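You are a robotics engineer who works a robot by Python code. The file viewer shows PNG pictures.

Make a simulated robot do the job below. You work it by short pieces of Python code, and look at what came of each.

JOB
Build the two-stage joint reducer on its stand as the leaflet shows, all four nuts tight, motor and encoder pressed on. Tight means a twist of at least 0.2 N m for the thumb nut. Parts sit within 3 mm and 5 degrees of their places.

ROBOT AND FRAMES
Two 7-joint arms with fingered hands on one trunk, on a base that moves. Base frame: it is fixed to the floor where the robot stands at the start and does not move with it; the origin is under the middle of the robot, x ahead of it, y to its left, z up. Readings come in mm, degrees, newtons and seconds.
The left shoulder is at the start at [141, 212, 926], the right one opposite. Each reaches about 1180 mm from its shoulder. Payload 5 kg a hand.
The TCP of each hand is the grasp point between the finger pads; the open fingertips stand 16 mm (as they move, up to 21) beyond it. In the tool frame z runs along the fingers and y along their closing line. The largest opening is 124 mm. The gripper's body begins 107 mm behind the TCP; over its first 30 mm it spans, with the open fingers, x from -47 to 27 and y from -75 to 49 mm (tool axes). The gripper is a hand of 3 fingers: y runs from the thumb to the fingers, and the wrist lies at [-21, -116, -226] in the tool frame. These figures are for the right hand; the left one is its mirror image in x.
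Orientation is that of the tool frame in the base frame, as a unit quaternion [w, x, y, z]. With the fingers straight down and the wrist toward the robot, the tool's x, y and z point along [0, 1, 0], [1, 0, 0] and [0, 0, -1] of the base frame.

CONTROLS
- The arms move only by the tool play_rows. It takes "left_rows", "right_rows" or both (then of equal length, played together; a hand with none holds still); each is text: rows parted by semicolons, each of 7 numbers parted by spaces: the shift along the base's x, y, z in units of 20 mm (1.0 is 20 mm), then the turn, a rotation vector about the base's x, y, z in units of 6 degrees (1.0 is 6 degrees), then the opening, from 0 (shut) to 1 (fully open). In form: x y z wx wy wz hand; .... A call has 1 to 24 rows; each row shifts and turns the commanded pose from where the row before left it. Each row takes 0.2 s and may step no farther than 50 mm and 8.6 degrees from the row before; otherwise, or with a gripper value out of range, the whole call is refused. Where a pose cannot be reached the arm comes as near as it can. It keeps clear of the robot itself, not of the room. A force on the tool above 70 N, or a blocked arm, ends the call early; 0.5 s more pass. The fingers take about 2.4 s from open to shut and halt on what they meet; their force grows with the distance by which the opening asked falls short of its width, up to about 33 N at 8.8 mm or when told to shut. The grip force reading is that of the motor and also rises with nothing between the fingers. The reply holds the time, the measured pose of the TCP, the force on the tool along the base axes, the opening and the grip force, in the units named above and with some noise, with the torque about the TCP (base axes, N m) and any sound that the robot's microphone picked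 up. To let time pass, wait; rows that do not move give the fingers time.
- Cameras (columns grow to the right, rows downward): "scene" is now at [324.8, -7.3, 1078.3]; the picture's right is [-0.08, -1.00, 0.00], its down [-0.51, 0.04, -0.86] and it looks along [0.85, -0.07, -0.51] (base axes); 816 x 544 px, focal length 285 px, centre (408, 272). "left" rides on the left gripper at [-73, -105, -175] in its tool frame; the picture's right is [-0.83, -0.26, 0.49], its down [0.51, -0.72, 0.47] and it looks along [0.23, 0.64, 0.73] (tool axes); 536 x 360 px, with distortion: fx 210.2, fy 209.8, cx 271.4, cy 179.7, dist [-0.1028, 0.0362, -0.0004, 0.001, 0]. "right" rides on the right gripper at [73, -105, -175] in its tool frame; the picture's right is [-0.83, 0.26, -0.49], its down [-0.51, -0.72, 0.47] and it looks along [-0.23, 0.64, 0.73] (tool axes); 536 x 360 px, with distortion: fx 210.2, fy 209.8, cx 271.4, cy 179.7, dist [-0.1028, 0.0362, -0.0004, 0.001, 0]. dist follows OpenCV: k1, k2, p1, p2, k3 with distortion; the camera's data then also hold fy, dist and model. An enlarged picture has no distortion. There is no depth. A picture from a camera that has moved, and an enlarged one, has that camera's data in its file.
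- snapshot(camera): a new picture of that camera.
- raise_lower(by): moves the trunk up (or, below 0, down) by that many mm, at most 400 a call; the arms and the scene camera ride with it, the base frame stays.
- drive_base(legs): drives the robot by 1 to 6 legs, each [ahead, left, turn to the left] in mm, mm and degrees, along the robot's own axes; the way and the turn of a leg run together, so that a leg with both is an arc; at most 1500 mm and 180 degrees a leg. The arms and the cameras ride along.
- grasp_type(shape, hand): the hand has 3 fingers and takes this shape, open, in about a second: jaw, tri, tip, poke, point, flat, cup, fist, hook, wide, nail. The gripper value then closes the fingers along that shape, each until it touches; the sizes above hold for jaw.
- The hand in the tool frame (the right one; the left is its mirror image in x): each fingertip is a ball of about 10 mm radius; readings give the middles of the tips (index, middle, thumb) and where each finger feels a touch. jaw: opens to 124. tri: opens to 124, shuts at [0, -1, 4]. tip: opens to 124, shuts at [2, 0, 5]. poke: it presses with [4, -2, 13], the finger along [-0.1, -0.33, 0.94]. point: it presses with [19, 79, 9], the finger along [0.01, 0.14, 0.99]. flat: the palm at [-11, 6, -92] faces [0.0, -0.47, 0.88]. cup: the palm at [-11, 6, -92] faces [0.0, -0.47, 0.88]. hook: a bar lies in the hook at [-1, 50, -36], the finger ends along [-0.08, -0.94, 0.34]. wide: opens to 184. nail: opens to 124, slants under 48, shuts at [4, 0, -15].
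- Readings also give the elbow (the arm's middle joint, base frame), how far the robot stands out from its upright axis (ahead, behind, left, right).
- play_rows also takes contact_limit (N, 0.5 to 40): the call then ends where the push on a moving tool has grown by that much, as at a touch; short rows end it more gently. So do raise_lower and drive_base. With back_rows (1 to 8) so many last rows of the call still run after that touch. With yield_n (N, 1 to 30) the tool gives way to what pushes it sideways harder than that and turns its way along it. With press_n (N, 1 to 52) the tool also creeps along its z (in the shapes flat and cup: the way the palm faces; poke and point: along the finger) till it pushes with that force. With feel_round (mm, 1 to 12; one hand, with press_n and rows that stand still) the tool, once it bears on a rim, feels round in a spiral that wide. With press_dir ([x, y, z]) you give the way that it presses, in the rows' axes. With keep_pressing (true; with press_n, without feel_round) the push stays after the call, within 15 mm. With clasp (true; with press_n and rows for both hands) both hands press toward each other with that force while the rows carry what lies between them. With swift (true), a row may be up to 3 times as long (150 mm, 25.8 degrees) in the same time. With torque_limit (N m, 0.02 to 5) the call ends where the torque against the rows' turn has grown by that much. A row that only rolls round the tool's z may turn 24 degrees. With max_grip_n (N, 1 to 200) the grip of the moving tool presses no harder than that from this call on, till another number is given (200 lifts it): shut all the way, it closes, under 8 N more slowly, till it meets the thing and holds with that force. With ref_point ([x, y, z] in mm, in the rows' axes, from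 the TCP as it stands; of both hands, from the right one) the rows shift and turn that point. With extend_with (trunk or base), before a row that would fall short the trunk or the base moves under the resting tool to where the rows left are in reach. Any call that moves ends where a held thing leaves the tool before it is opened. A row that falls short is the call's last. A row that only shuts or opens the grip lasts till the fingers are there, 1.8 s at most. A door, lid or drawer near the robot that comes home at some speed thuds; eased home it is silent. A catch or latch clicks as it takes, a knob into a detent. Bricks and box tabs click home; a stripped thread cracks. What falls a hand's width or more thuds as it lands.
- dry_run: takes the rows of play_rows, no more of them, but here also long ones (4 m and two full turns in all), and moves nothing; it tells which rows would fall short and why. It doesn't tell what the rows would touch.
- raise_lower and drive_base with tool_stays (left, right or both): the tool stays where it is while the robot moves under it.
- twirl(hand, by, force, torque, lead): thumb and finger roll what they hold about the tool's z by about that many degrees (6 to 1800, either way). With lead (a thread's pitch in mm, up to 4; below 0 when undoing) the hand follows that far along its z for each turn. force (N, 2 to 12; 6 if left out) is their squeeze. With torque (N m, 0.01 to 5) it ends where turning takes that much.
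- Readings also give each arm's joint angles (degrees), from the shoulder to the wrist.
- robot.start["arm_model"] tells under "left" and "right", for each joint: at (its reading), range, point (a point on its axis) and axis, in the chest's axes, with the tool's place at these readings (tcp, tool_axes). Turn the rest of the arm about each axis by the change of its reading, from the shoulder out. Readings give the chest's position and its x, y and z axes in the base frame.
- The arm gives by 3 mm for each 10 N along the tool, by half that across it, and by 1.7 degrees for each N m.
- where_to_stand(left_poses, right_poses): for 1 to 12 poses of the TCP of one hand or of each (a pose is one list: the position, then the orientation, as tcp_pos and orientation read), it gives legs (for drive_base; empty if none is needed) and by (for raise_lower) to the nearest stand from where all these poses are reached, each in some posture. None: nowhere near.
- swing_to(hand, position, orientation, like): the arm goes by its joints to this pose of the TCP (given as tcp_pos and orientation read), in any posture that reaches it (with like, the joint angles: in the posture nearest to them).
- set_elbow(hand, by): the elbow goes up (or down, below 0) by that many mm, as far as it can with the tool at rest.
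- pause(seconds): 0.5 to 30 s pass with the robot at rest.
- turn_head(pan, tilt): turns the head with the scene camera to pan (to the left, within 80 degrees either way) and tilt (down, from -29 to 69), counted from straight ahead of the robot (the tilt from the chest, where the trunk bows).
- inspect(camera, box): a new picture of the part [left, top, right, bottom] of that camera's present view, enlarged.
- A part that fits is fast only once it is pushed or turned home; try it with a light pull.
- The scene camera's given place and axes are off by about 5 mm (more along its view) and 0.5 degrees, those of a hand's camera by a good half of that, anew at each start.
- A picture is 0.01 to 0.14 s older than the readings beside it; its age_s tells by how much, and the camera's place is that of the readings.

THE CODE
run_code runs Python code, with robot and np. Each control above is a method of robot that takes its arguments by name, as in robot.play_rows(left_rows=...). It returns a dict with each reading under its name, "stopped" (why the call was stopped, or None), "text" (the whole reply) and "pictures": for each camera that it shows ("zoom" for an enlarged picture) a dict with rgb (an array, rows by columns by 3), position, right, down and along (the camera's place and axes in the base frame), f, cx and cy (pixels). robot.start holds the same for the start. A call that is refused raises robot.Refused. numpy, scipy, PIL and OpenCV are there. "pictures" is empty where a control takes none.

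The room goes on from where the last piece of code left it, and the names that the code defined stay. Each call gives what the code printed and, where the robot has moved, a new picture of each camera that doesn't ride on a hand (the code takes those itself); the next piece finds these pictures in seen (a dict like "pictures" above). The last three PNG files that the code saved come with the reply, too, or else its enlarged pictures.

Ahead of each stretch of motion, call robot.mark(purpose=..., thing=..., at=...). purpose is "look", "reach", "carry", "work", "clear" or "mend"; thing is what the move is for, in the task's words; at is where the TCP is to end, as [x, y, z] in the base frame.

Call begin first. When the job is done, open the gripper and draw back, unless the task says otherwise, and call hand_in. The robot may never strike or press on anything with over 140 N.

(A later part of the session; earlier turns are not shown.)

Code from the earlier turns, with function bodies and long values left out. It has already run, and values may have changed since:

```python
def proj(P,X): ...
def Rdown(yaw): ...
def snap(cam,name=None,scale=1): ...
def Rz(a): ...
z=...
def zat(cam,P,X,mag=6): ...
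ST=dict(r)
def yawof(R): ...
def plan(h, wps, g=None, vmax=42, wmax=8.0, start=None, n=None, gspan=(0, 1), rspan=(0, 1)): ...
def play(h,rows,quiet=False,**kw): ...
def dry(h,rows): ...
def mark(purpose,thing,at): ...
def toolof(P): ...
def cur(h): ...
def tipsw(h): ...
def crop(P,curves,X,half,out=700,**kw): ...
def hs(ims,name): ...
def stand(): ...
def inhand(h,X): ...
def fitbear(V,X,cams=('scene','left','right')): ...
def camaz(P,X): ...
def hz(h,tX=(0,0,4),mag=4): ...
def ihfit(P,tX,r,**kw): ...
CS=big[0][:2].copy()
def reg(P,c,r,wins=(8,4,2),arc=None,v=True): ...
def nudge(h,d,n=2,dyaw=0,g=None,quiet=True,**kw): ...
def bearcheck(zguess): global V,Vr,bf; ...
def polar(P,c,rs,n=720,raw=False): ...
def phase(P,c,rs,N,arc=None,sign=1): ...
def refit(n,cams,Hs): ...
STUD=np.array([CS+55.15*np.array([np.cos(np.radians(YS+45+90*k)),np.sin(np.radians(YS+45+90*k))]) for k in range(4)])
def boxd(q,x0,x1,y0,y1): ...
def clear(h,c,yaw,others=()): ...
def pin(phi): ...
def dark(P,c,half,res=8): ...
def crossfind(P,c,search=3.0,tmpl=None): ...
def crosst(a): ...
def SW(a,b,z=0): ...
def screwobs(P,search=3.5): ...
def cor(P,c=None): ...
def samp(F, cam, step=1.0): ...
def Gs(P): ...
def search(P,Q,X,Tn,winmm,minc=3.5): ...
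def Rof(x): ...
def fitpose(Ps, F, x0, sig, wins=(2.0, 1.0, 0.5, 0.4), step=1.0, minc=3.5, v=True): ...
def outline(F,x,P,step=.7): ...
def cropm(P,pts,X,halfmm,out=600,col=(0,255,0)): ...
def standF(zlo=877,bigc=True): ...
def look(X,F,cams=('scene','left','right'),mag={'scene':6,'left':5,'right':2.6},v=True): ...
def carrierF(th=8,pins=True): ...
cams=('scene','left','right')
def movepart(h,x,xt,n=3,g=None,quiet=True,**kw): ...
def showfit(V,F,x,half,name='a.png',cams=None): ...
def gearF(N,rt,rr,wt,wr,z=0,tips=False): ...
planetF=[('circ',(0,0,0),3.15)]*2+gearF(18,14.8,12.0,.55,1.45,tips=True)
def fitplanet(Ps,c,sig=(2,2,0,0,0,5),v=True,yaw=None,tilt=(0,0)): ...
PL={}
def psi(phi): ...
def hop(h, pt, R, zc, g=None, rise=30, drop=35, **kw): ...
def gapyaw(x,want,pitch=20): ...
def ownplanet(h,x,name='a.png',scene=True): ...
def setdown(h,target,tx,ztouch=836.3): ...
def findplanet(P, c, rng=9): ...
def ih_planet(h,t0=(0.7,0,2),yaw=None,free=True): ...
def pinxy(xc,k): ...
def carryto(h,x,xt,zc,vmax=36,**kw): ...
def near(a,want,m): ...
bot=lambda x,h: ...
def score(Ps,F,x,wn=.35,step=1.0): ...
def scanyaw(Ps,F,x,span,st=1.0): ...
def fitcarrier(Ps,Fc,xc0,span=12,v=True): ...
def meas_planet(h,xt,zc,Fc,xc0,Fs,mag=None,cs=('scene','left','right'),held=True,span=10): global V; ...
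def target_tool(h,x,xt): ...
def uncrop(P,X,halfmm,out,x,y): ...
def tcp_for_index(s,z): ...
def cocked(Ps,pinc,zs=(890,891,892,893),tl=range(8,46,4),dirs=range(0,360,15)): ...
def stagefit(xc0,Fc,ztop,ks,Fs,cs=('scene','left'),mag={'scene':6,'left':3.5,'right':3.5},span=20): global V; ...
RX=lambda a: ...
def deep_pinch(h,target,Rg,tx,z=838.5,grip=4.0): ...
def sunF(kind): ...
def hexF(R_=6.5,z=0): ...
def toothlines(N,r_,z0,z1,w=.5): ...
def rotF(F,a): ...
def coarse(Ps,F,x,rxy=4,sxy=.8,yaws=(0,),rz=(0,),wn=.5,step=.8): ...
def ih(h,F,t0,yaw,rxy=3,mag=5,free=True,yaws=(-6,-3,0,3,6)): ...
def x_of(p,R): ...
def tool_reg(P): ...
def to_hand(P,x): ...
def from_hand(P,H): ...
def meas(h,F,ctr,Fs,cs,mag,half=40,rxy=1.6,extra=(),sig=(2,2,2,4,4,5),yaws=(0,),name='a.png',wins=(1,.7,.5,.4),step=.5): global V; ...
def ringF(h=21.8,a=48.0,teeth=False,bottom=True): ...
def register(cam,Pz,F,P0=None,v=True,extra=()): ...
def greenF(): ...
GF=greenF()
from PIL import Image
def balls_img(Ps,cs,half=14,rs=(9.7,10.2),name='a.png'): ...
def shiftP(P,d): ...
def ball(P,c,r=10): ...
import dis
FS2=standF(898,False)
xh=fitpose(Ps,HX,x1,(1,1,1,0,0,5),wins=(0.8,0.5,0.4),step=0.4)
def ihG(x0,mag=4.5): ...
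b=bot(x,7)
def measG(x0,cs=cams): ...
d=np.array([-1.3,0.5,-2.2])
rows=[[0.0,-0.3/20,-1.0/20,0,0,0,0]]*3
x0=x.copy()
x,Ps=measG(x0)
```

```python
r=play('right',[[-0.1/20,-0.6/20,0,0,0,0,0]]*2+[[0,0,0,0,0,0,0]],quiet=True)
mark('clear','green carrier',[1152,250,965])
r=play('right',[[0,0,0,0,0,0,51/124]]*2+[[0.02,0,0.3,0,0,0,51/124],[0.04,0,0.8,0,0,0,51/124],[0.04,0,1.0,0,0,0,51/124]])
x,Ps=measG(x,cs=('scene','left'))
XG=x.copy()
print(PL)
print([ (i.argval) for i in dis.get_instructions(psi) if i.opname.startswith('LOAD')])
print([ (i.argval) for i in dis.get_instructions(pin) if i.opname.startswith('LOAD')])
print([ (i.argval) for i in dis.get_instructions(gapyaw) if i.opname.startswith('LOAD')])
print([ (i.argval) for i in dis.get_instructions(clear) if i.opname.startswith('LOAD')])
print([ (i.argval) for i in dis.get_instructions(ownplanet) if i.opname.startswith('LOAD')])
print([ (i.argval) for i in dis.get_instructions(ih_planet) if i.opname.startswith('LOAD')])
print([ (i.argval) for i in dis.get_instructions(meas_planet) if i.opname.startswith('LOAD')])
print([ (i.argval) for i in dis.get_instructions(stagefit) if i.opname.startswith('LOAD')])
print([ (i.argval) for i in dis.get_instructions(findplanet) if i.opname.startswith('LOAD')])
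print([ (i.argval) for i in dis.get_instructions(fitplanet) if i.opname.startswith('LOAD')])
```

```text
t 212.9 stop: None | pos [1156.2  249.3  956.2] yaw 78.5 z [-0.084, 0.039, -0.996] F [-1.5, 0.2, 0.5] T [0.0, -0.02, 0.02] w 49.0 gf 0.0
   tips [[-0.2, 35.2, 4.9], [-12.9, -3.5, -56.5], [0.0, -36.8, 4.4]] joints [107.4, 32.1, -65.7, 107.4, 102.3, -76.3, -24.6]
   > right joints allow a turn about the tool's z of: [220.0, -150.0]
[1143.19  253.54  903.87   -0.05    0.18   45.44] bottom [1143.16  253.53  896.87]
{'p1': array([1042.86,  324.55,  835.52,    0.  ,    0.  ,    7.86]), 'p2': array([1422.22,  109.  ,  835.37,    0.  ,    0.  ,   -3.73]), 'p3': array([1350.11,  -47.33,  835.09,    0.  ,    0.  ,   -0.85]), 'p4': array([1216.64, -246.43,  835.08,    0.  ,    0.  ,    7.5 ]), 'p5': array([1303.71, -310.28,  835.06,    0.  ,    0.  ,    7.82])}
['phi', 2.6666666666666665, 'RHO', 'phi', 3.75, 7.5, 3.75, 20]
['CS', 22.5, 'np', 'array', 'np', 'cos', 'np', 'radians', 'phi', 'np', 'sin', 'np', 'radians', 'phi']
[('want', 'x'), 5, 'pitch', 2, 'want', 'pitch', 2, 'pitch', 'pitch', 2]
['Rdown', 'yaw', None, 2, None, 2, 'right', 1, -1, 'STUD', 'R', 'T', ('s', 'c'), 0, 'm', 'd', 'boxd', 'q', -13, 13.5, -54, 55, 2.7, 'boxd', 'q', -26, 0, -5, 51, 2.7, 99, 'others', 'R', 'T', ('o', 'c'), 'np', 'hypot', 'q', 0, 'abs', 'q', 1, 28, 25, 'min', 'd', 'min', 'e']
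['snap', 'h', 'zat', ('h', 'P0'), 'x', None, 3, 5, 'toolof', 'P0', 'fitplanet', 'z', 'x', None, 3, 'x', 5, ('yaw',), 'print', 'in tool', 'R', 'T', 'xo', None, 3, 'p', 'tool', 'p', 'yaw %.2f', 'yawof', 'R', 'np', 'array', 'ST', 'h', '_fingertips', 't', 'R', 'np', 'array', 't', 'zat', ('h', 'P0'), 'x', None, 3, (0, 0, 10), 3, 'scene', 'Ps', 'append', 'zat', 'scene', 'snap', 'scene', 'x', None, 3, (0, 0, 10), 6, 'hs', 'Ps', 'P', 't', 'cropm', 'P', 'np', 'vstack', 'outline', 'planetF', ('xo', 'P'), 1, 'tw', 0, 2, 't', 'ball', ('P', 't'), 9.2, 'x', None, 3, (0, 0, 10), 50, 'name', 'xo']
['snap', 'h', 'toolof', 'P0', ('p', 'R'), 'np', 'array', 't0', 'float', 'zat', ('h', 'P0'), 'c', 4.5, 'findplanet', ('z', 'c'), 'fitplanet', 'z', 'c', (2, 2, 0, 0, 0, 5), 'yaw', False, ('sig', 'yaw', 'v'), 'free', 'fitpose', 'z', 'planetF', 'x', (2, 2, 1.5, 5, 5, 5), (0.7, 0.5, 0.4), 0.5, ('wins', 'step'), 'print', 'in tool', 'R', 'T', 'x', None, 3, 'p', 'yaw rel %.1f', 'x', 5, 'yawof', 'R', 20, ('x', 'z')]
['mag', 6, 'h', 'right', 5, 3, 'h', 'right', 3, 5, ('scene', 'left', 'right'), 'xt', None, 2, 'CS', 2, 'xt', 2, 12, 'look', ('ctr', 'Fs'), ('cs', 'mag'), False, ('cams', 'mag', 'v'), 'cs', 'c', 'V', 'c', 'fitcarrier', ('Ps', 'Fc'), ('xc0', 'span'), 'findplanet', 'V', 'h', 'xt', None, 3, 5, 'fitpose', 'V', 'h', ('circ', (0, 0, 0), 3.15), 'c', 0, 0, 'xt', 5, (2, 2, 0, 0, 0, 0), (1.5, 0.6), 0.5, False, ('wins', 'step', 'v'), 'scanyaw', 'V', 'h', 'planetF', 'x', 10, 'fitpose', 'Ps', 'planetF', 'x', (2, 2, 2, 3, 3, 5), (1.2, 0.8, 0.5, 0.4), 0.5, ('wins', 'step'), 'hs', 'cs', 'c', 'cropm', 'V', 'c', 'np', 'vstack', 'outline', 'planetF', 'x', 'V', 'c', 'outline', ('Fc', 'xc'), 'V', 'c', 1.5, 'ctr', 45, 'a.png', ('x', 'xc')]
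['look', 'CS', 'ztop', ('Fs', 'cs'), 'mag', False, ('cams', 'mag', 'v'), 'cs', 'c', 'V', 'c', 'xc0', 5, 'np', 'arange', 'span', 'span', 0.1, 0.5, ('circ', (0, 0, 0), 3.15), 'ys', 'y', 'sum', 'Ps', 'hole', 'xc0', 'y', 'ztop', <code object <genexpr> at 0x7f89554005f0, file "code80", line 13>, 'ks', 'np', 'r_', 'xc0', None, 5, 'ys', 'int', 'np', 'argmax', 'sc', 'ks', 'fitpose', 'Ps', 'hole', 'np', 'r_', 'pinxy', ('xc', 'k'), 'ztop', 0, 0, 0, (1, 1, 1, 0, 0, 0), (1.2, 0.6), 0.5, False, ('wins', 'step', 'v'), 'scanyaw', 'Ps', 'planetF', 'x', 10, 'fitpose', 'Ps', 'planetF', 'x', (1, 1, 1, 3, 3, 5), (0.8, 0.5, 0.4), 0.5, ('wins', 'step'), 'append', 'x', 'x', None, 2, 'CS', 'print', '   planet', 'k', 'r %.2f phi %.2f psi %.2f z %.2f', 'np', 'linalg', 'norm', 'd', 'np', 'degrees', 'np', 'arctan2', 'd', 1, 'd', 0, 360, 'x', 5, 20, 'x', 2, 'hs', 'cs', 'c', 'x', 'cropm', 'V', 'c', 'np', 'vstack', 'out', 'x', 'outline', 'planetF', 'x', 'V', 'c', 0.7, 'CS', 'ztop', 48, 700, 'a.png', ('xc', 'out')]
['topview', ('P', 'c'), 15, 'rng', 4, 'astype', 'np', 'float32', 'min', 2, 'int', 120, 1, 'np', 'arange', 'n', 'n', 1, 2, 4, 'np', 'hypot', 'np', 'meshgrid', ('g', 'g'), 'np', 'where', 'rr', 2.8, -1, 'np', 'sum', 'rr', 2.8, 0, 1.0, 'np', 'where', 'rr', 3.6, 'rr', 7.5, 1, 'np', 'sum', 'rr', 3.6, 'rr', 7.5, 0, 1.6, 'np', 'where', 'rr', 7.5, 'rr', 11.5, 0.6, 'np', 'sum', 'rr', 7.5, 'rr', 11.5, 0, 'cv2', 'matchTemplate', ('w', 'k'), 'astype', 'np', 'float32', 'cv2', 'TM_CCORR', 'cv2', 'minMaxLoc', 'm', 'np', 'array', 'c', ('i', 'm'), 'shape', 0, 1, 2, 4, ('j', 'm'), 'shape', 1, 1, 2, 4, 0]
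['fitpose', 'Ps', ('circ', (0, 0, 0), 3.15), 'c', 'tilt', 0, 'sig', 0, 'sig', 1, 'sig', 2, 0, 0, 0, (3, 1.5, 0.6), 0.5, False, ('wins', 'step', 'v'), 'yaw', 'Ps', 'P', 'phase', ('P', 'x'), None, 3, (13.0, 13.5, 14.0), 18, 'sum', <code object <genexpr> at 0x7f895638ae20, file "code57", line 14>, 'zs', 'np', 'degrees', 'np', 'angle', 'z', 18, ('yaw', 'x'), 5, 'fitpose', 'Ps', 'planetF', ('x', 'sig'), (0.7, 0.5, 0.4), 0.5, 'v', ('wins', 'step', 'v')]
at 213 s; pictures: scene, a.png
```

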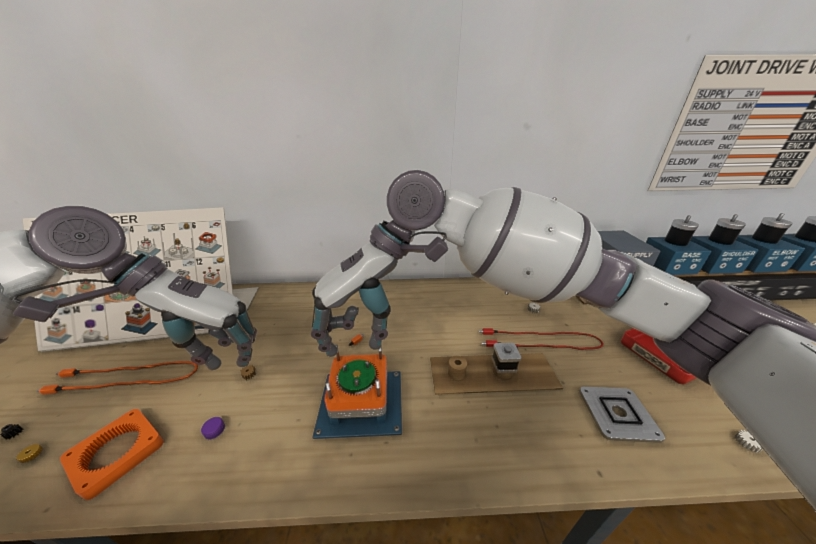

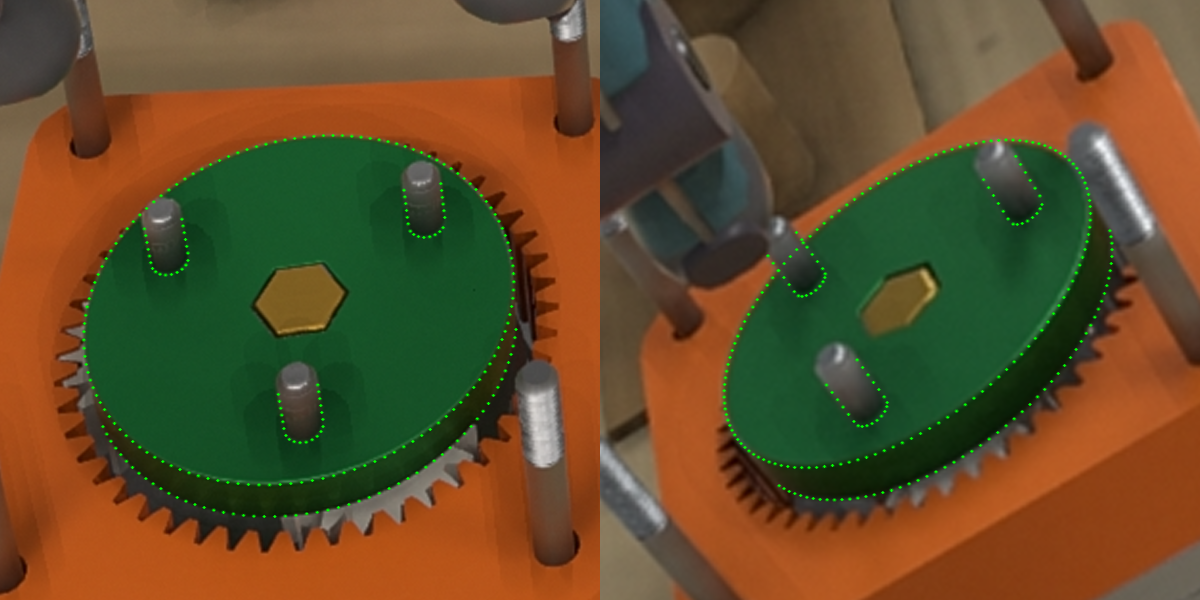

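```python
PH=[XG[5]+120*k for k in range(3)]
PINS=[pinxy(XG,k) for k in range(3)]
print([psi(a) for a in PH],PINS)
for k in range(3):
    oth=[PINS[j] for j in range(3) if j!=k]
    print(k,[(y,tuple(np.round(clear('right',PINS[k],y,oth),0))) for y in range(-30,111,10)])
P0=snap('scene')
for nm,c in (('p4',PL['p4'][:3]),('p5',PL['p5'][:3]),('p6',np.array([813,-309,835.1]))):
    z=zat('scene',P0,c,6); cc=findplanet(z,c,12); x=fitplanet([z],np.r_[cc[:2],835.1]); PL[nm]=x; print(nm,x)
Image.fromarray(cropm(z,outline(planetF,x,z,0.7),x[:3],40,800)).save('a.png')
```

```text
[np.float64(15.047650238675189), np.float64(15.047650238675203), np.float64(15.047650238675203)] [array([1158.94,  269.54]), array([1121.46,  259.18]), array([1149.16,  231.9 ])]
0 [(-30, (np.float64(-3.0), np.float64(3.0))), (-20, (np.float64(0.0), np.float64(-2.0))), (-10, (np.float64(-3.0), np.float64(-7.0))), (0, (np.float64(-3.0), np.float64(-11.0))), (10, (np.float64(-3.0), np.float64(-14.0))), (20, (np.float64(-3.0), np.float64(-14.0))), (30, (np.float64(-3.0), np.float64(-11.0))), (40, (np.float64(-3.0), np.float64(-7.0))), (50, (np.float64(-3.0), np.float64(-7.0))), (60, (np.float64(-1.0), np.float64(-11.0))), (70, (np.float64(3.0), np.float64(-14.0))), (80, (np.float64(5.0), np.float64(-14.0))), (90, (np.float64(7.0), np.float64(-11.0))), (100, (np.float64(7.0), np.float64(-7.0))), (110, (np.float64(7.0), np.float64(-3.0)))]
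1 [(-30, (np.float64(11.0), np.float64(-11.0))), (-20, (np.float64(13.0), np.float64(-7.0))), (-10, (np.float64(16.0), np.float64(-7.0))), (0, (np.float64(12.0), np.float64(-11.0))), (10, (np.float64(6.0), np.float64(-14.0))), (20, (np.float64(0.0), np.float64(-14.0))), (30, (np.float64(-3.0), np.float64(-11.0))), (40, (np.float64(-3.0), np.float64(-7.0))), (50, (np.float64(-3.0), np.float64(-3.0))), (60, (np.float64(-3.0), np.float64(2.0))), (70, (np.float64(-1.0), np.float64(7.0))), (80, (np.float64(-3.0), np.float64(8.0))), (90, (np.float64(-3.0), np.float64(3.0))), (100, (np.float64(-3.0), np.float64(-2.0))), (110, (np.float64(-3.0), np.float64(-7.0)))]
2 [(-30, (np.float64(-3.0), np.float64(-11.0))), (-20, (np.float64(-3.0), np.float64(-7.0))), (-10, (np.float64(-2.0), np.float64(-3.0))), (0, (np.float64(-0.0), np.float64(2.0))), (10, (np.float64(-1.0), np.float64(7.0))), (20, (np.float64(3.0), np.float64(8.0))), (30, (np.float64(3.0), np.float64(3.0))), (40, (np.float64(4.0), np.float64(-2.0))), (50, (np.float64(4.0), np.float64(-7.0))), (60, (np.float64(4.0), np.float64(-11.0))), (70, (np.float64(2.0), np.float64(-14.0))), (80, (np.float64(5.0), np.float64(-14.0))), (90, (np.float64(-0.0), np.float64(-11.0))), (100, (np.float64(-3.0), np.float64(-7.0))), (110, (np.float64(-3.0), np.float64(-7.0)))]
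  fit [1216.58 -246.22  835.1     0.      0.      7.51] [('scene', 259, 291)]
p4 [1216.58 -246.22  835.1     0.      0.      7.51]
Traceback (most recent call last):
  File "code127", line 9, in <module>
    z=zat('scene',P0,c,6); cc=findplanet(z,c,12); x=fitplanet([z],np.r_[cc[:2],835.1]); PL[nm]=x; print(nm,x)
                                                    ~~~~~~~~~^^^^^^^^^^^^^^^^^^^^^^^^^
  File "code57", line 12, in fitplanet
    x=fitpose(Ps,[('circ',(0,0,0),3.15)],[*c,*tilt,0],[sig[0],sig[1],sig[2],0,0,0],wins=(3,1.5,.6),step=.5,v=False)
  File "code51", line 63, in fitpose
    x[fr]=least_squares(f,x[fr],diff_step=None,x_scale=1.0).x
          ~~~~~~~~~~~~~^^^^^^^^^^^^^^^^^^^^^^^^^^^^^^^^^^^^
  File "code51", line 61, in f
    o=np.concatenate(o); fs=max(wn/5,.1); o=np.sign(o)*np.sqrt(np.log1p((o/fs)**2))
ValueError: need at least one array to concatenate
at 213 s; pictures: 1290_zoom.png, 1291_zoom.png
```

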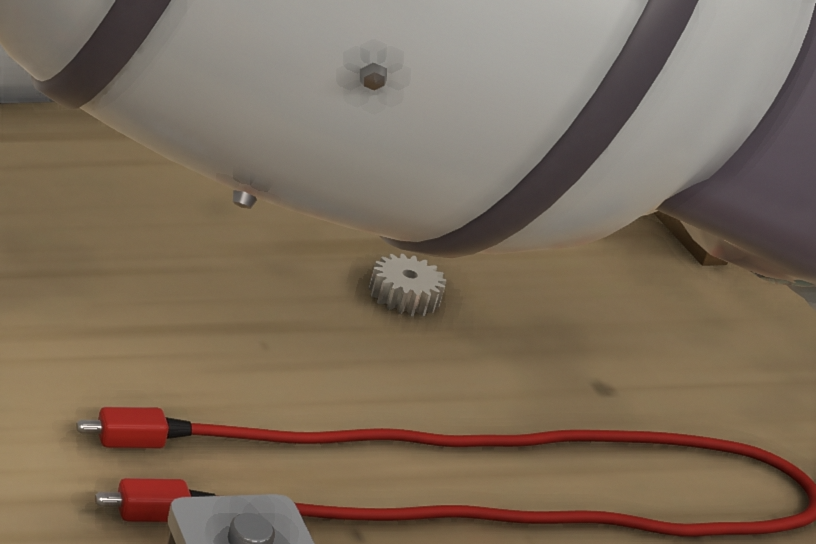

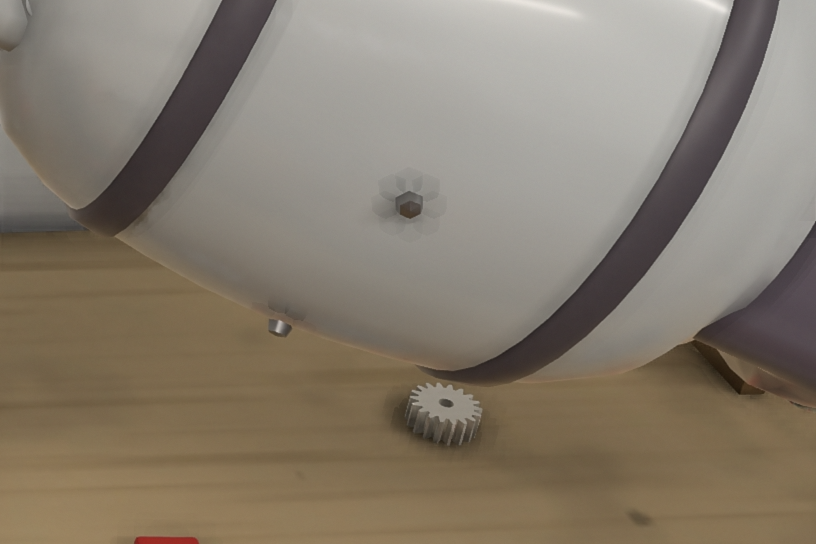

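```python
def boxd2(q,x0,x1,y0,y1):
    dx=max(x0-q[0],0,q[0]-x1); dy=max(y0-q[1],0,q[1]-y1); return np.hypot(dx,dy)
def clear2(h,c,yaw,planets=(),pins=(),yr=(-58,47),yb=(23,28)):
    R=Rdown(yaw)[:2,:2]; m=np.array([1 if h=='right' else -1,1])
    d=min(boxd2((R.T@(np.array(s)[:2]-c))*m,-11.5,13.5,*yr)-3 for s in STUD)
    e=99
    for o,ro in [(o,14) for o in planets]+[(o,3) for o in pins]:
        q=(R.T@(o-c))*m
        for s in (1,-1):
            for y in yb: e=min(e,np.hypot(q[0]-1,q[1]-s*y)-10-ro)
    return round(float(d)),round(float(e))
for k in range(3):
    oth=[PINS[j] for j in range(3) if j!=k]
    print(k)
    for y in range(-40,111,10): print('  ',y,clear2('right',PINS[k],y,planets=oth),clear2('right',PINS[k],y,planets=oth[:1],pins=oth[1:])[1],clear2('right',PINS[k],y,planets=oth[1:],pins=oth[:1])[1],clear2('right',PINS[k],y,pins=oth)[1])
```

```text
0
   -40 (-3, 9) 9 13 20
   -30 (-3, 5) 5 16 16
   -20 (0, 0) 0 11 11
   -10 (-3, -5) -5 6 6
   0 (-3, -9) -9 2 2
   10 (-3, -12) -12 -1 -1
   20 (-3, -13) -13 -2 -2
   30 (-1, -11) -11 0 0
   40 (4, -7) -7 0 4
   50 (9, -5) -3 -5 6
   60 (14, -9) 2 -9 2
   70 (14, -12) -1 -12 -1
   80 (6, -13) -2 -13 -2
   90 (6, -11) 0 -11 0
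   100 (6, -7) 4 -7 4
   110 (5, -3) 8 -3 8
1
   -40 (18, -12) -1 -12 -1
   -30 (22, -10) 1 -10 1
   -20 (21, -5) -2 -5 6
   -10 (18, -7) -7 -1 4
   0 (13, -11) -11 0 0
   10 (8, -13) -13 -2 -2
   20 (1, -12) -12 -1 -1
   30 (-3, -10) -10 1 1
   40 (-3, -5) -5 6 6
   50 (-3, -1) -1 10 10
   60 (-3, 4) 4 15 15
   70 (-2, 9) 9 13 20
   80 (-3, 9) 13 9 20
   90 (-3, 5) 16 5 16
   100 (-3, 0) 11 0 11
   110 (1, -5) 6 -5 6
2
   -40 (-2, -13) -2 -13 -2
   -30 (3, -11) 0 -11 0
   -20 (5, -7) 4 -7 4
   -10 (-3, -3) 8 -3 8
   0 (-3, 2) 13 2 13
   10 (-3, 7) 11 7 18
   20 (3, 7) 7 11 18
   30 (10, 3) 3 14 14
   40 (12, -2) -2 9 9
   50 (12, -7) -7 4 4
   60 (11, -11) -11 0 0
   70 (10, -13) -13 -2 -2
   80 (6, -12) -12 -1 -1
   90 (1, -10) -10 1 1
   100 (-3, -5) -5 -2 6
   110 (-3, -7) -1 -7 4
at 213 s; pictures: none, as the robot has not moved
```

```python
z=zat('scene',P0,np.array([813,-309,835.1]),6)
Image.fromarray(cropm(z,[],np.array([813,-309,835.1]),40,800)).save('a.png')
try:
    cc=findplanet(z,np.array([813,-309,835.1]),12); x=fitplanet([z],np.r_[cc[:2],835.1]); print(x)
    Image.fromarray(cropm(z,outline(planetF,x,z,0.7),x[:3],40,800)).save('a.png')
except Exception as e: print(e)
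for yw in (-40,-20,0,20):
    Rg=Rdown(yw)@RX(-2)
    rows=plan('right',[(np.array([1120,150,975.]),None),(np.array([830,-270,930.]),None),(np.array([813,-309,862.]),Rg)],g=38/124)
    print(yw,len(rows),dry('right',rows))
```

```text
fit [ 807.95 -299.42  835.1     0.      0.      9.29] [('scene', 207, 221)]
[ 807.95 -299.42  835.1     0.      0.      9.29]
-40 25 True
-20 25 True
0 25 True
20 25 True
at 213 s; pictures: scene, a.png
```

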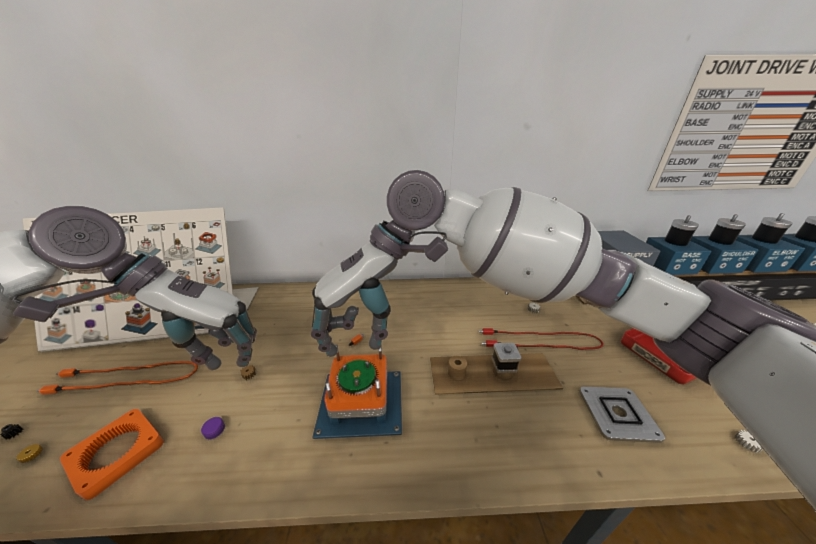

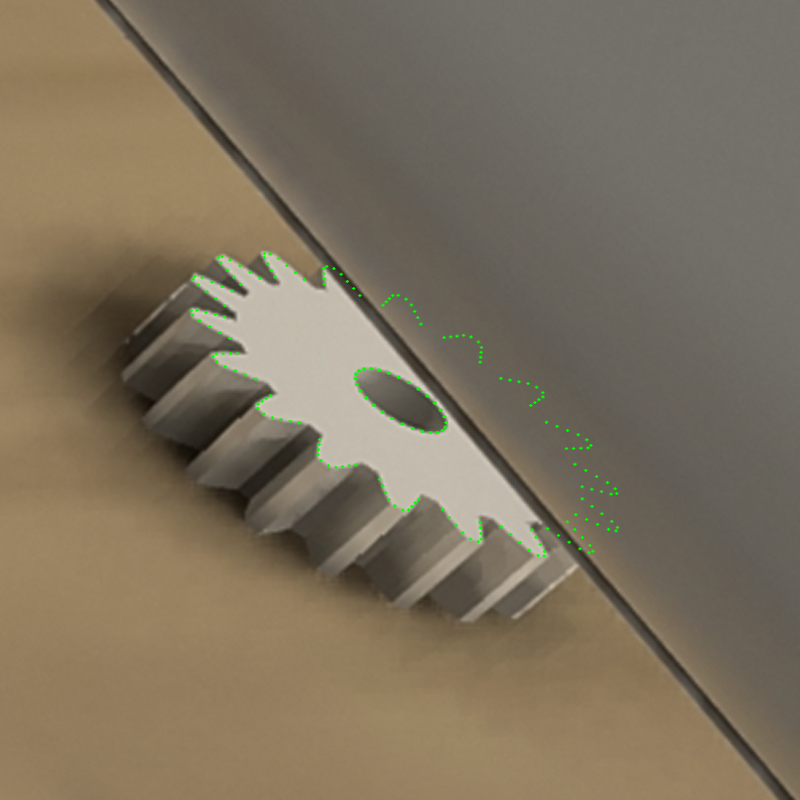

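```python
PL['p6']=x.copy(); xp=x.copy()
Rg=Rdown(-0.8)@RX(-2); TX=np.array([0.9,-0.8,0])
tg=np.array([xp[0],xp[1],856.])-Rg@TX
mark('reach','planet gear',[tg[0],tg[1],840])
rows=plan('right',[(np.array([1130,190,968.]),None),(np.array([1040,10,950.]),None),(np.array([830,-265,900.]),None),(tg,Rg)],g=38/124,vmax=46,rspan=(0.08,0.9))
print(len(rows),dry('right',rows))
r=play('right',rows)
xo=ownplanet('right',xp,scene=False)
```

```text
21 True
t 217.4 stop: None | pos [ 806.4 -301.8  856.4] yaw -1.1 z [0.027, -0.002, -1.0] F [0.1, 0.5, -0.6] T [0.01, 0.01, 0.0] w 36.2 gf 0.0
   tips [[0.6, 29.1, 4.6], [-12.9, -3.5, -56.5], [-0.2, -29.9, 4.5]] joints [91.6, 115.0, -78.0, 122.5, 104.3, -31.1, -18.8]
   > right joints allow a turn about the tool's z of: [10.0, -150.0]
  fit [ 806.63 -300.96  835.1     0.      0.      9.14] [('right', 238, 249)]
in tool [-1.04 -2.69 20.51] tool [ 808.77 -299.95  855.68] yaw -0.98
at 217 s; pictures: scene, a.png
```

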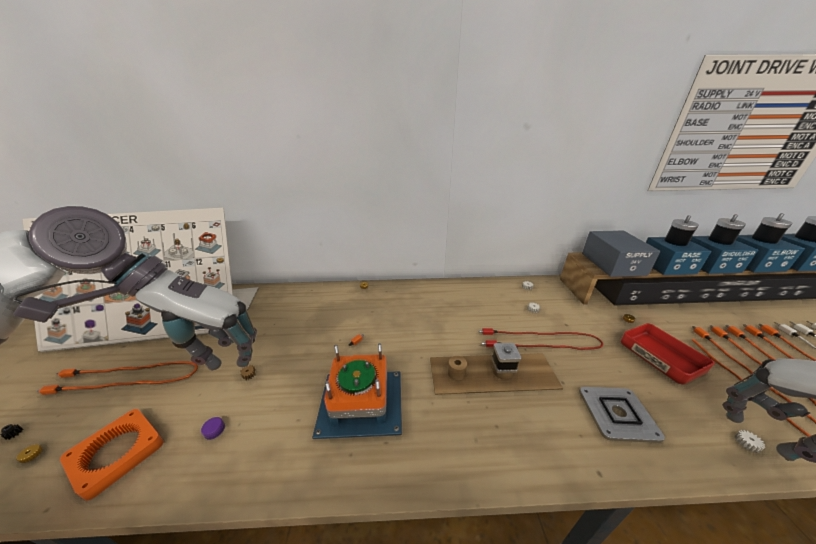

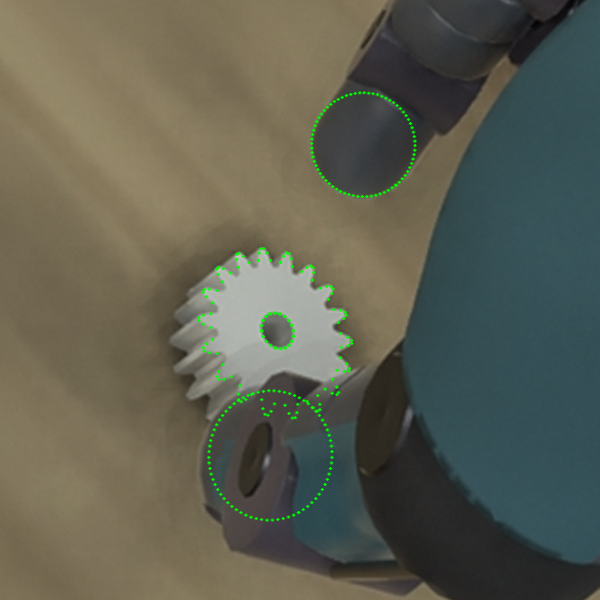

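```python
def own(h,x,name='a.png'):
    P0=snap(h); z=zat(h,P0,x[:3],5); p,R=toolof(P0)
    c=findplanet(z,x[:3],5)
    xo=fitplanet([z],np.r_[c[:2],x[2]],yaw=x[5],v=False)
    print('planet',xo,'in tool',R.T@(xo[:3]-p),'yaw rel',(xo[5]-yawof(R))%20)
    Image.fromarray(cropm(z,outline(planetF,xo,z,1),xo[:3],30,600)).save(name)
    return xo,p,R
def pinch2(h,xo,p,R,tx,z=838.5,grip=4.0,dyaw=0):
    pg=np.array([xo[0],xo[1],z])-R@np.array([tx[0],tx[1],0]); pg[2]=z
    play(h,plan(h,[(pg,Rz(dyaw)@R)],n=4,start=(p,R)),quiet=True)
    play(h,[[0]*7]*2,max_grip_n=2.5,quiet=True)
    play(h,[[0]*7]*4,press_n=6,max_grip_n=2.5,quiet=True)
    return play(h,[[0]*7]*2,max_grip_n=grip)
xo,p,R=own('right',xp)
r=pinch2('right',xo,p,R,(1.4,-1.2))
xa,za=ih_planet('right',t0=(1.4,-1.2,1.0),yaw=xo[5])
mark('carry','planet gear',[PINS[1][0],PINS[1][1],917])
r=play('right',[[0,0,0.15,0,0,0,0],[0,0,0.3,0,0,0,0],[0,0,0.25,0,0,0,0]])
xb,zb=ih_planet('right',t0=(1.4,-1.2,1.0),yaw=xo[5])
hs([cropm(za,outline(planetF,xa,za,1),xa[:3],25,600),cropm(zb,outline(planetF,xb,zb,1),xb[:3],25,600)],'a.png')
```

```text
planet [ 806.63 -300.96  835.1     0.      0.      9.14] in tool [-1.04 -2.69 20.51] yaw rel 10.11951931655864
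t 221.5 stop: None | pos [ 806.  -304.6  836.5] yaw -1.1 z [0.028, -0.003, -1.0] F [-0.2, -0.5, 5.9] T [0.0, 0.01, -0.02] w 20.1 gf 3.5
   tips [[2.0, 19.1, 5.5], [-12.0, -3.7, -66.1], [-0.8, -22.9, 3.8]] joints [90.7, 114.0, -79.7, 121.7, 103.6, -29.0, -19.4]
   > left_mean force: [0.07, -0.09, -0.07]
   > right_mean force: [-0.7, -0.21, 5.24]
   > right_touch: [[1.5, 12.0, 6.2], -, [1.3, -14.7, 6.1]]
   > right joints allow a turn about the tool's z of: [0.0, -180.0]
  fit [ 804.43 -300.24  835.69    0.05    0.29    9.56] [('right', 189, 203)]
in tool [ 1.72 -2.75  1.58] yaw rel 10.6
t 222.5 stop: None | pos [ 806.5 -304.2  849.8] yaw -1.0 z [0.027, -0.004, -1.0] F [0.2, 0.4, 0.2] T [0.01, -0.01, -0.01] w 19.8 gf 3.7
   tips [[2.0, 19.1, 5.5], [-12.0, -3.7, -66.1], [-0.8, -22.9, 3.8]] joints [91.0, 114.6, -78.5, 122.0, 104.4, -30.3, -19.4]
   > right_touch: [[0.6, 11.9, 7.0], -, [0.9, -14.6, 6.8]]
   > right joints allow a turn about the tool's z of: [0.0, -180.0]
  fit [ 804.5  -299.97  847.09    0.18    0.31    9.31] [('right', 204, 215)]
in tool [ 2.03 -2.88  2.53] yaw rel 10.2
at 223 s; pictures: scene, a.png
```

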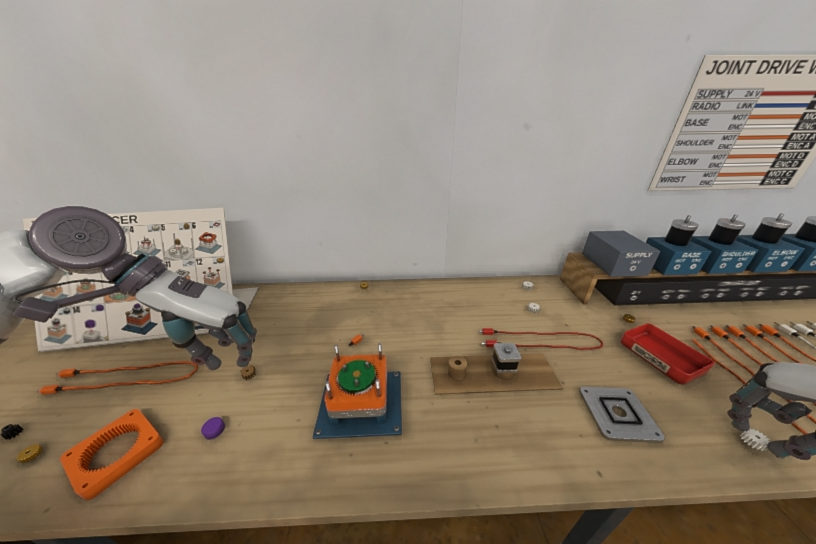

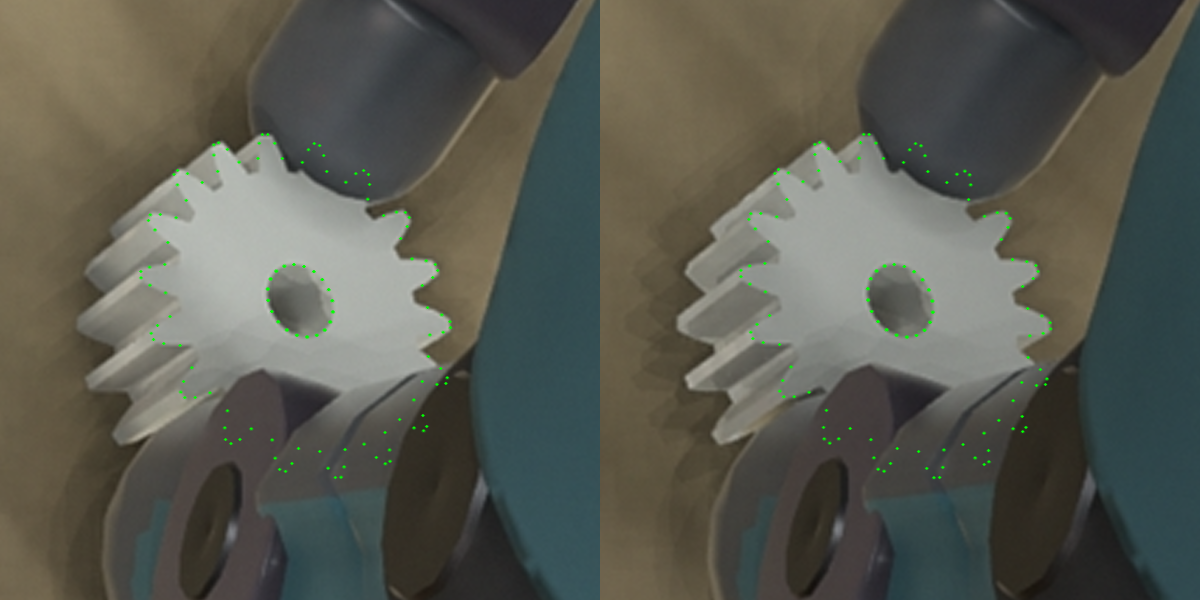

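```python
r=play('right',[[0,0,0.2,0,0,0,0],[0,0,0.3,0,0,0,0],[0,0,0.2,0,0,0,0]])
xc_,zc_=ih_planet('right',t0=(1.8,-2.8,2.0),yaw=xo[5])
def holepx(z,x):
    u=proj(cor(z),x[:3]); return np.array([(u[0]-z['cx'])/z['f'],(u[1]-z['cy'])/z['f']])
def indir(z,x):
    Q=cor(z); d=x[:3]-Q['position']; d/=np.linalg.norm(d); return toolof(z)[1].T@d*216 if False else d
P_=snap('right')
print([np.round(toolof(P_)[1].T@indir(z_,x_)*216,2) for z_,x_ in ((za,xa),(zb,xb),(zc_,xc_))])
hs([cropm(zb,[],xb[:3],25,600),cropm(zc_,[],xc_[:3],25,600)],'a.png')
```

```text
t 223.4 stop: None | pos [ 807.  -303.8  863.3] yaw -1.0 z [0.03, -0.002, -1.0] F [-1.0, 0.4, 0.2] T [0.01, 0.0, 0.01] w 19.8 gf 3.3
   tips [[2.0, 19.1, 5.5], [-12.0, -3.7, -66.1], [-0.8, -22.9, 3.8]] joints [91.3, 115.3, -77.0, 122.3, 105.2, -31.8, -19.3]
   > right_touch: [[0.4, 12.2, 8.0], -, [0.7, -13.3, 7.0]]
   > right joints allow a turn about the tool's z of: [10.0, -150.0]
  fit [ 805.62 -300.8   860.67    0.04    0.17    9.18] [('right', 204, 218)]
in tool [ 1.9  -2.71  2.85] yaw rel 10.2
[array([-69.56, 104.75, 175.63]), array([-69.09, 104.39, 176.03]), array([-69.4 , 104.32, 175.94])]
at 223 s; pictures: scene, a.png
```

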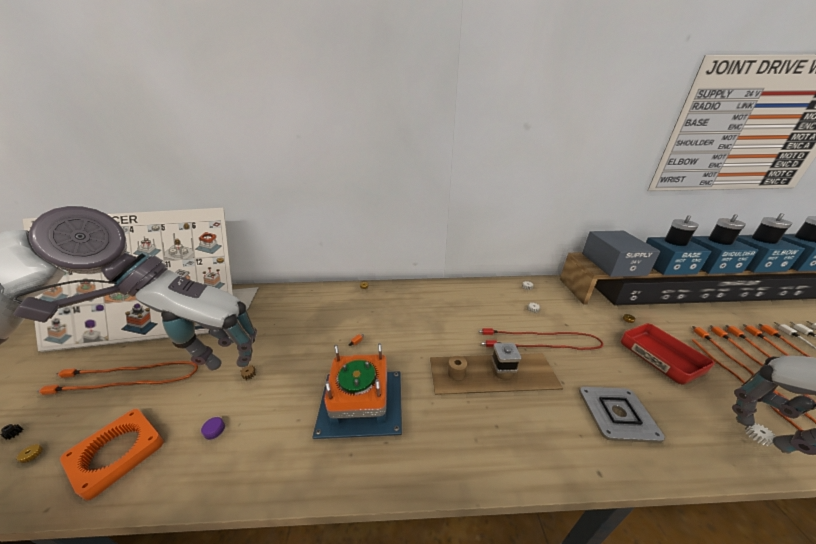

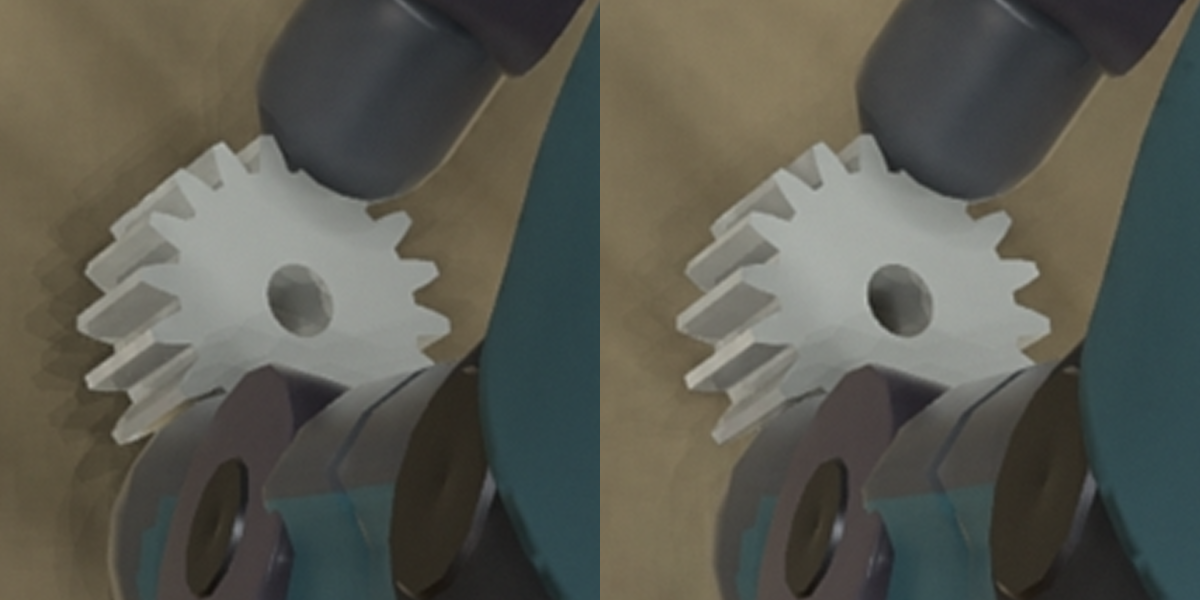

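```python
xt=np.array([PINS[1][0],PINS[1][1],931.6,0,0,-4.95])
xx=xc_.copy(); xx[3:5]=0
carryto('right',xx,xt,960,vmax=46,rspan=(0.1,0.8))
print(ST.get('right_touch'))
def measP(h,xt,XG,cs=cams,mag=None,name='a.png',others=()):
    mag=mag or {'scene':6,'left':3.5,'right':3.2}
    ctr=np.r_[(xt[:2]+CS[:2])/2,915.]
    L=look(ctr,FS2,cams=cs,mag=mag,v=False); Ps=[L[c] for c in cs]
    xg_=fitpose(Ps,GF,XG,(1,1,0.3,0,0,2),wins=(1.5,0.8,0.5,0.4),v=False)
    c=findplanet(L[h],xt[:3],5)
    x=fitpose([L[h]],[('circ',(0,0,0),3.15)],[*c,0,0,xt[5]],(2,2,0,0,0,0),wins=(1.5,.6),step=.5,v=False)
    x=scanyaw([L[h]],planetF,x,10)
    Q=cor(L[h]); d=x[:3]-Q['position']; d/=abs(d[2])
    x=max([np.r_[x[:3]+d*k,x[3:]] for k in np.arange(-4,4.1,.5)],key=lambda y:score(Ps,planetF,y))
    x=fitpose(Ps,planetF,x,(2,2,2,3,3,5),wins=(1.2,.8,.5,.4),step=.5)
    hs([cropm(P,np.vstack([outline(planetF,x,P,0.8),outline(GF,xg_,P,1.5)]),ctr,48,600) for P in Ps],name)
    print('carrier',xg_,'planet',x,'bottom',bot(x,12))
    return x,xg_
x,xg_=measP('right',xt,XG,cs=('left','right'))
print(pinxy(xg_,1))
```

```text
rows 23 to [1123.5   256.67  934.53] yaw -15.1
DRY right hand would fall short: row 11, 12, 13, 14, 15, 16, 17, 19 (row 11: joint 4 at its end (1 is at the shoulder); short by 18.0 mm and 1.0 degrees; another posture of the arm reaches the last pose; with extend_with the robot looks for a place from which the rows are in reach)
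Traceback (most recent call last):
  File "code133", line 3, in <module>
    carryto('right',xx,xt,960,vmax=46,rspan=(0.1,0.8))
    ~~~~~~~^^^^^^^^^^^^^^^^^^^^^^^^^^^^^^^^^^^^^^^^^^^
  File "code62", line 6, in carryto
    assert dry(h,rows)
           ~~~^^^^^^^^
AssertionError
at 223 s; pictures: scene
```

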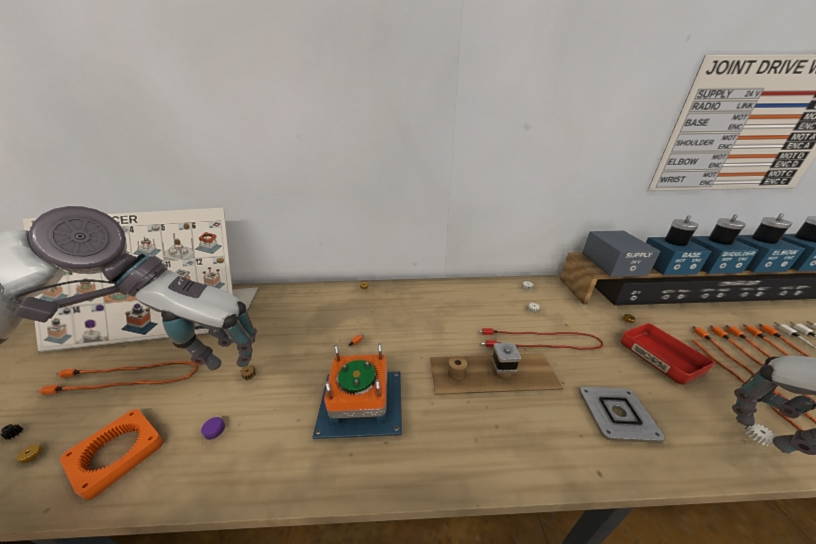

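```python
tt=target_tool('right',xx,xt); pt,Rt_=tt
p,R=cur('right')
for bow in (50,80,110):
    a=p+(pt-p)*0.3; b=p+(pt-p)*0.68
    e=(pt-p)[:2]/np.linalg.norm((pt-p)[:2]); nrm=np.array([e[1],-e[0]])
    wps=[(np.r_[p[:2]+e*8,p[2]+35],None),(np.r_[a[:2]+nrm*bow,945],None),(np.r_[b[:2]+nrm*bow,960],None),(np.r_[pt[:2]-e*35+nrm*15,960],None),(np.r_[pt[:2],953],None),(pt,Rt_)]
    rows=plan('right',wps,vmax=48,rspan=(0.5,0.9),start=(p,R))
    ok=dry('right',rows); print(bow,len(rows),ok)
    if ok: break
print(np.round(np.cumsum(np.array(rows)[:,:3]*20,0)+p))
```

```text
50 24 True
[[ 808. -302.  867.]
 [ 809. -301.  879.]
 [ 811. -297.  895.]
 [ 816. -290.  906.]
 [ 830. -276.  916.]
 [ 856. -252.  926.]
 [ 889. -221.  935.]
 [ 922. -188.  941.]
 [ 948. -157.  945.]
 [ 970. -125.  949.]
 [ 992.  -93.  953.]
 [1012.  -58.  955.]
 [1031.  -23.  958.]
 [1049.   13.  959.]
 [1064.   49.  960.]
 [1079.   85.  960.]
 [1093.  122.  960.]
 [1106.  160.  960.]
 [1115.  195.  960.]
 [1120.  224.  960.]
 [1123.  251.  956.]
 [1124.  257.  950.]
 [1124.  257.  939.]
 [1124.  257.  935.]]
at 223 s; pictures: scene
```

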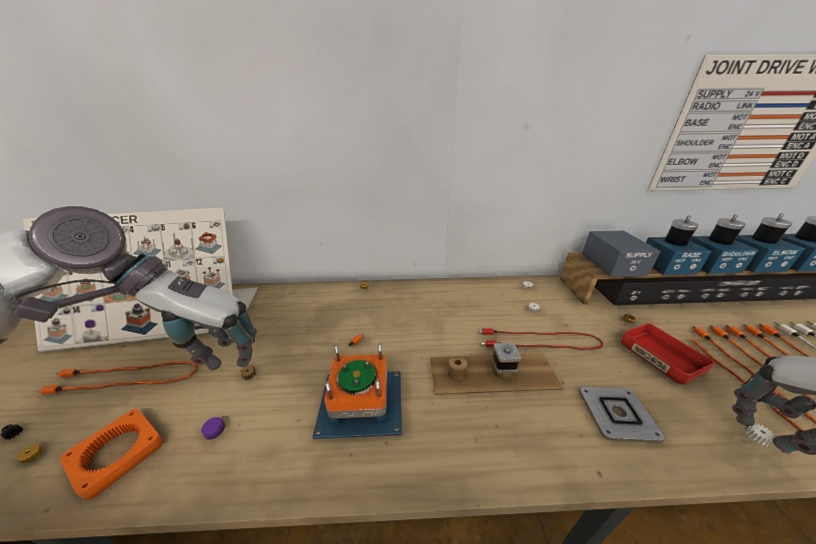

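```python
def measP(h,xt,XG,cs=cams,mag=None,name='a.png'):
    mag=mag or {'scene':6,'left':3.5,'right':3.2}
    ctr=np.r_[(xt[:2]+CS[:2])/2,915.]
    L=look(ctr,FS2,cams=cs,mag=mag,v=True); Ps=[L[c] for c in cs]
    xg_=fitpose(Ps,GF,XG,(1,1,0.3,0,0,2),wins=(1.5,0.8,0.5,0.4),v=False)
    c=findplanet(L[h],xt[:3],5)
    x=fitpose([L[h]],[('circ',(0,0,0),3.15)],[*c,0,0,xt[5]],(2,2,0,0,0,0),wins=(1.5,.6),step=.5,v=False)
    x=scanyaw([L[h]],planetF,x,10)
    Q=cor(L[h]); d=x[:3]-Q['position']; d/=abs(d[2])
    x=max([np.r_[x[:3]+d*k,x[3:]] for k in np.arange(-4,4.1,.5)],key=lambda y:score(Ps,planetF,y))
    x=fitpose(Ps,planetF,x,(2,2,2,3,3,5),wins=(1.2,.8,.5,.4),step=.5)
    hs([cropm(P,np.vstack([outline(planetF,x,P,0.8),outline(GF,xg_,P,1.5)]),ctr,48,600) for P in Ps],name)
    print('carrier',xg_,'planet',x,'bottom',bot(x,12))
    return x,xg_
r=play('right',rows)
x,xg_=measP('right',xt,XG,cs=('left','right'))
print(pinxy(xg_,1))
```

```text
t 226.2 stop: stopped in row 12 (right hand): the held thing left the tool; the commanded pose is now the measured one | pos [ 973.2 -118.6  951.6] yaw -1.0 z [0.038, 0.001, -0.999] F [-0.5, 0.4, -0.5] T [0.0, 0.01, -0.02] w 5.1 gf 0.1
   tips [[3.3, 12.5, 5.9], [-13.0, -4.0, -56.9], [0.2, -14.7, 4.3]] joints [87.3, 91.1, -49.9, 135.4, 74.6, -57.7, 31.0]
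   > right joints allow a turn about the tool's z of: [70.0, -210.0]
   > stopped in row 12 (right hand): the held thing left the tool; the commanded pose is now the measured one
  reg left [ 1.3  -0.29  2.08  0.06 -0.09 -0.08] screws [0.04, 0.09, 0.06] edges [(10, 43)]
  reg right [-0.54  0.88  2.21  0.12  0.09  0.05] screws [0.03, 0.09] edges [(95, 123)]
Traceback (most recent call last):
  File "code135", line 16, in <module>
    x,xg_=measP('right',xt,XG,cs=('left','right'))
          ~~~~~^^^^^^^^^^^^^^^^^^^^^^^^^^^^^^^^^^^
  File "code135", line 7, in measP
    x=fitpose([L[h]],[('circ',(0,0,0),3.15)],[*c,0,0,xt[5]],(2,2,0,0,0,0),wins=(1.5,.6),step=.5,v=False)
  File "code51", line 63, in fitpose
    x[fr]=least_squares(f,x[fr],diff_step=None,x_scale=1.0).x
          ~~~~~~~~~~~~~^^^^^^^^^^^^^^^^^^^^^^^^^^^^^^^^^^^^
  File "code51", line 61, in f
    o=np.concatenate(o); fs=max(wn/5,.1); o=np.sign(o)*np.sqrt(np.log1p((o/fs)**2))
ValueError: need at least one array to concatenate
at 226 s; pictures: scene, 1344_zoom.png, 1345_zoom.png, 1346_zoom.png
```

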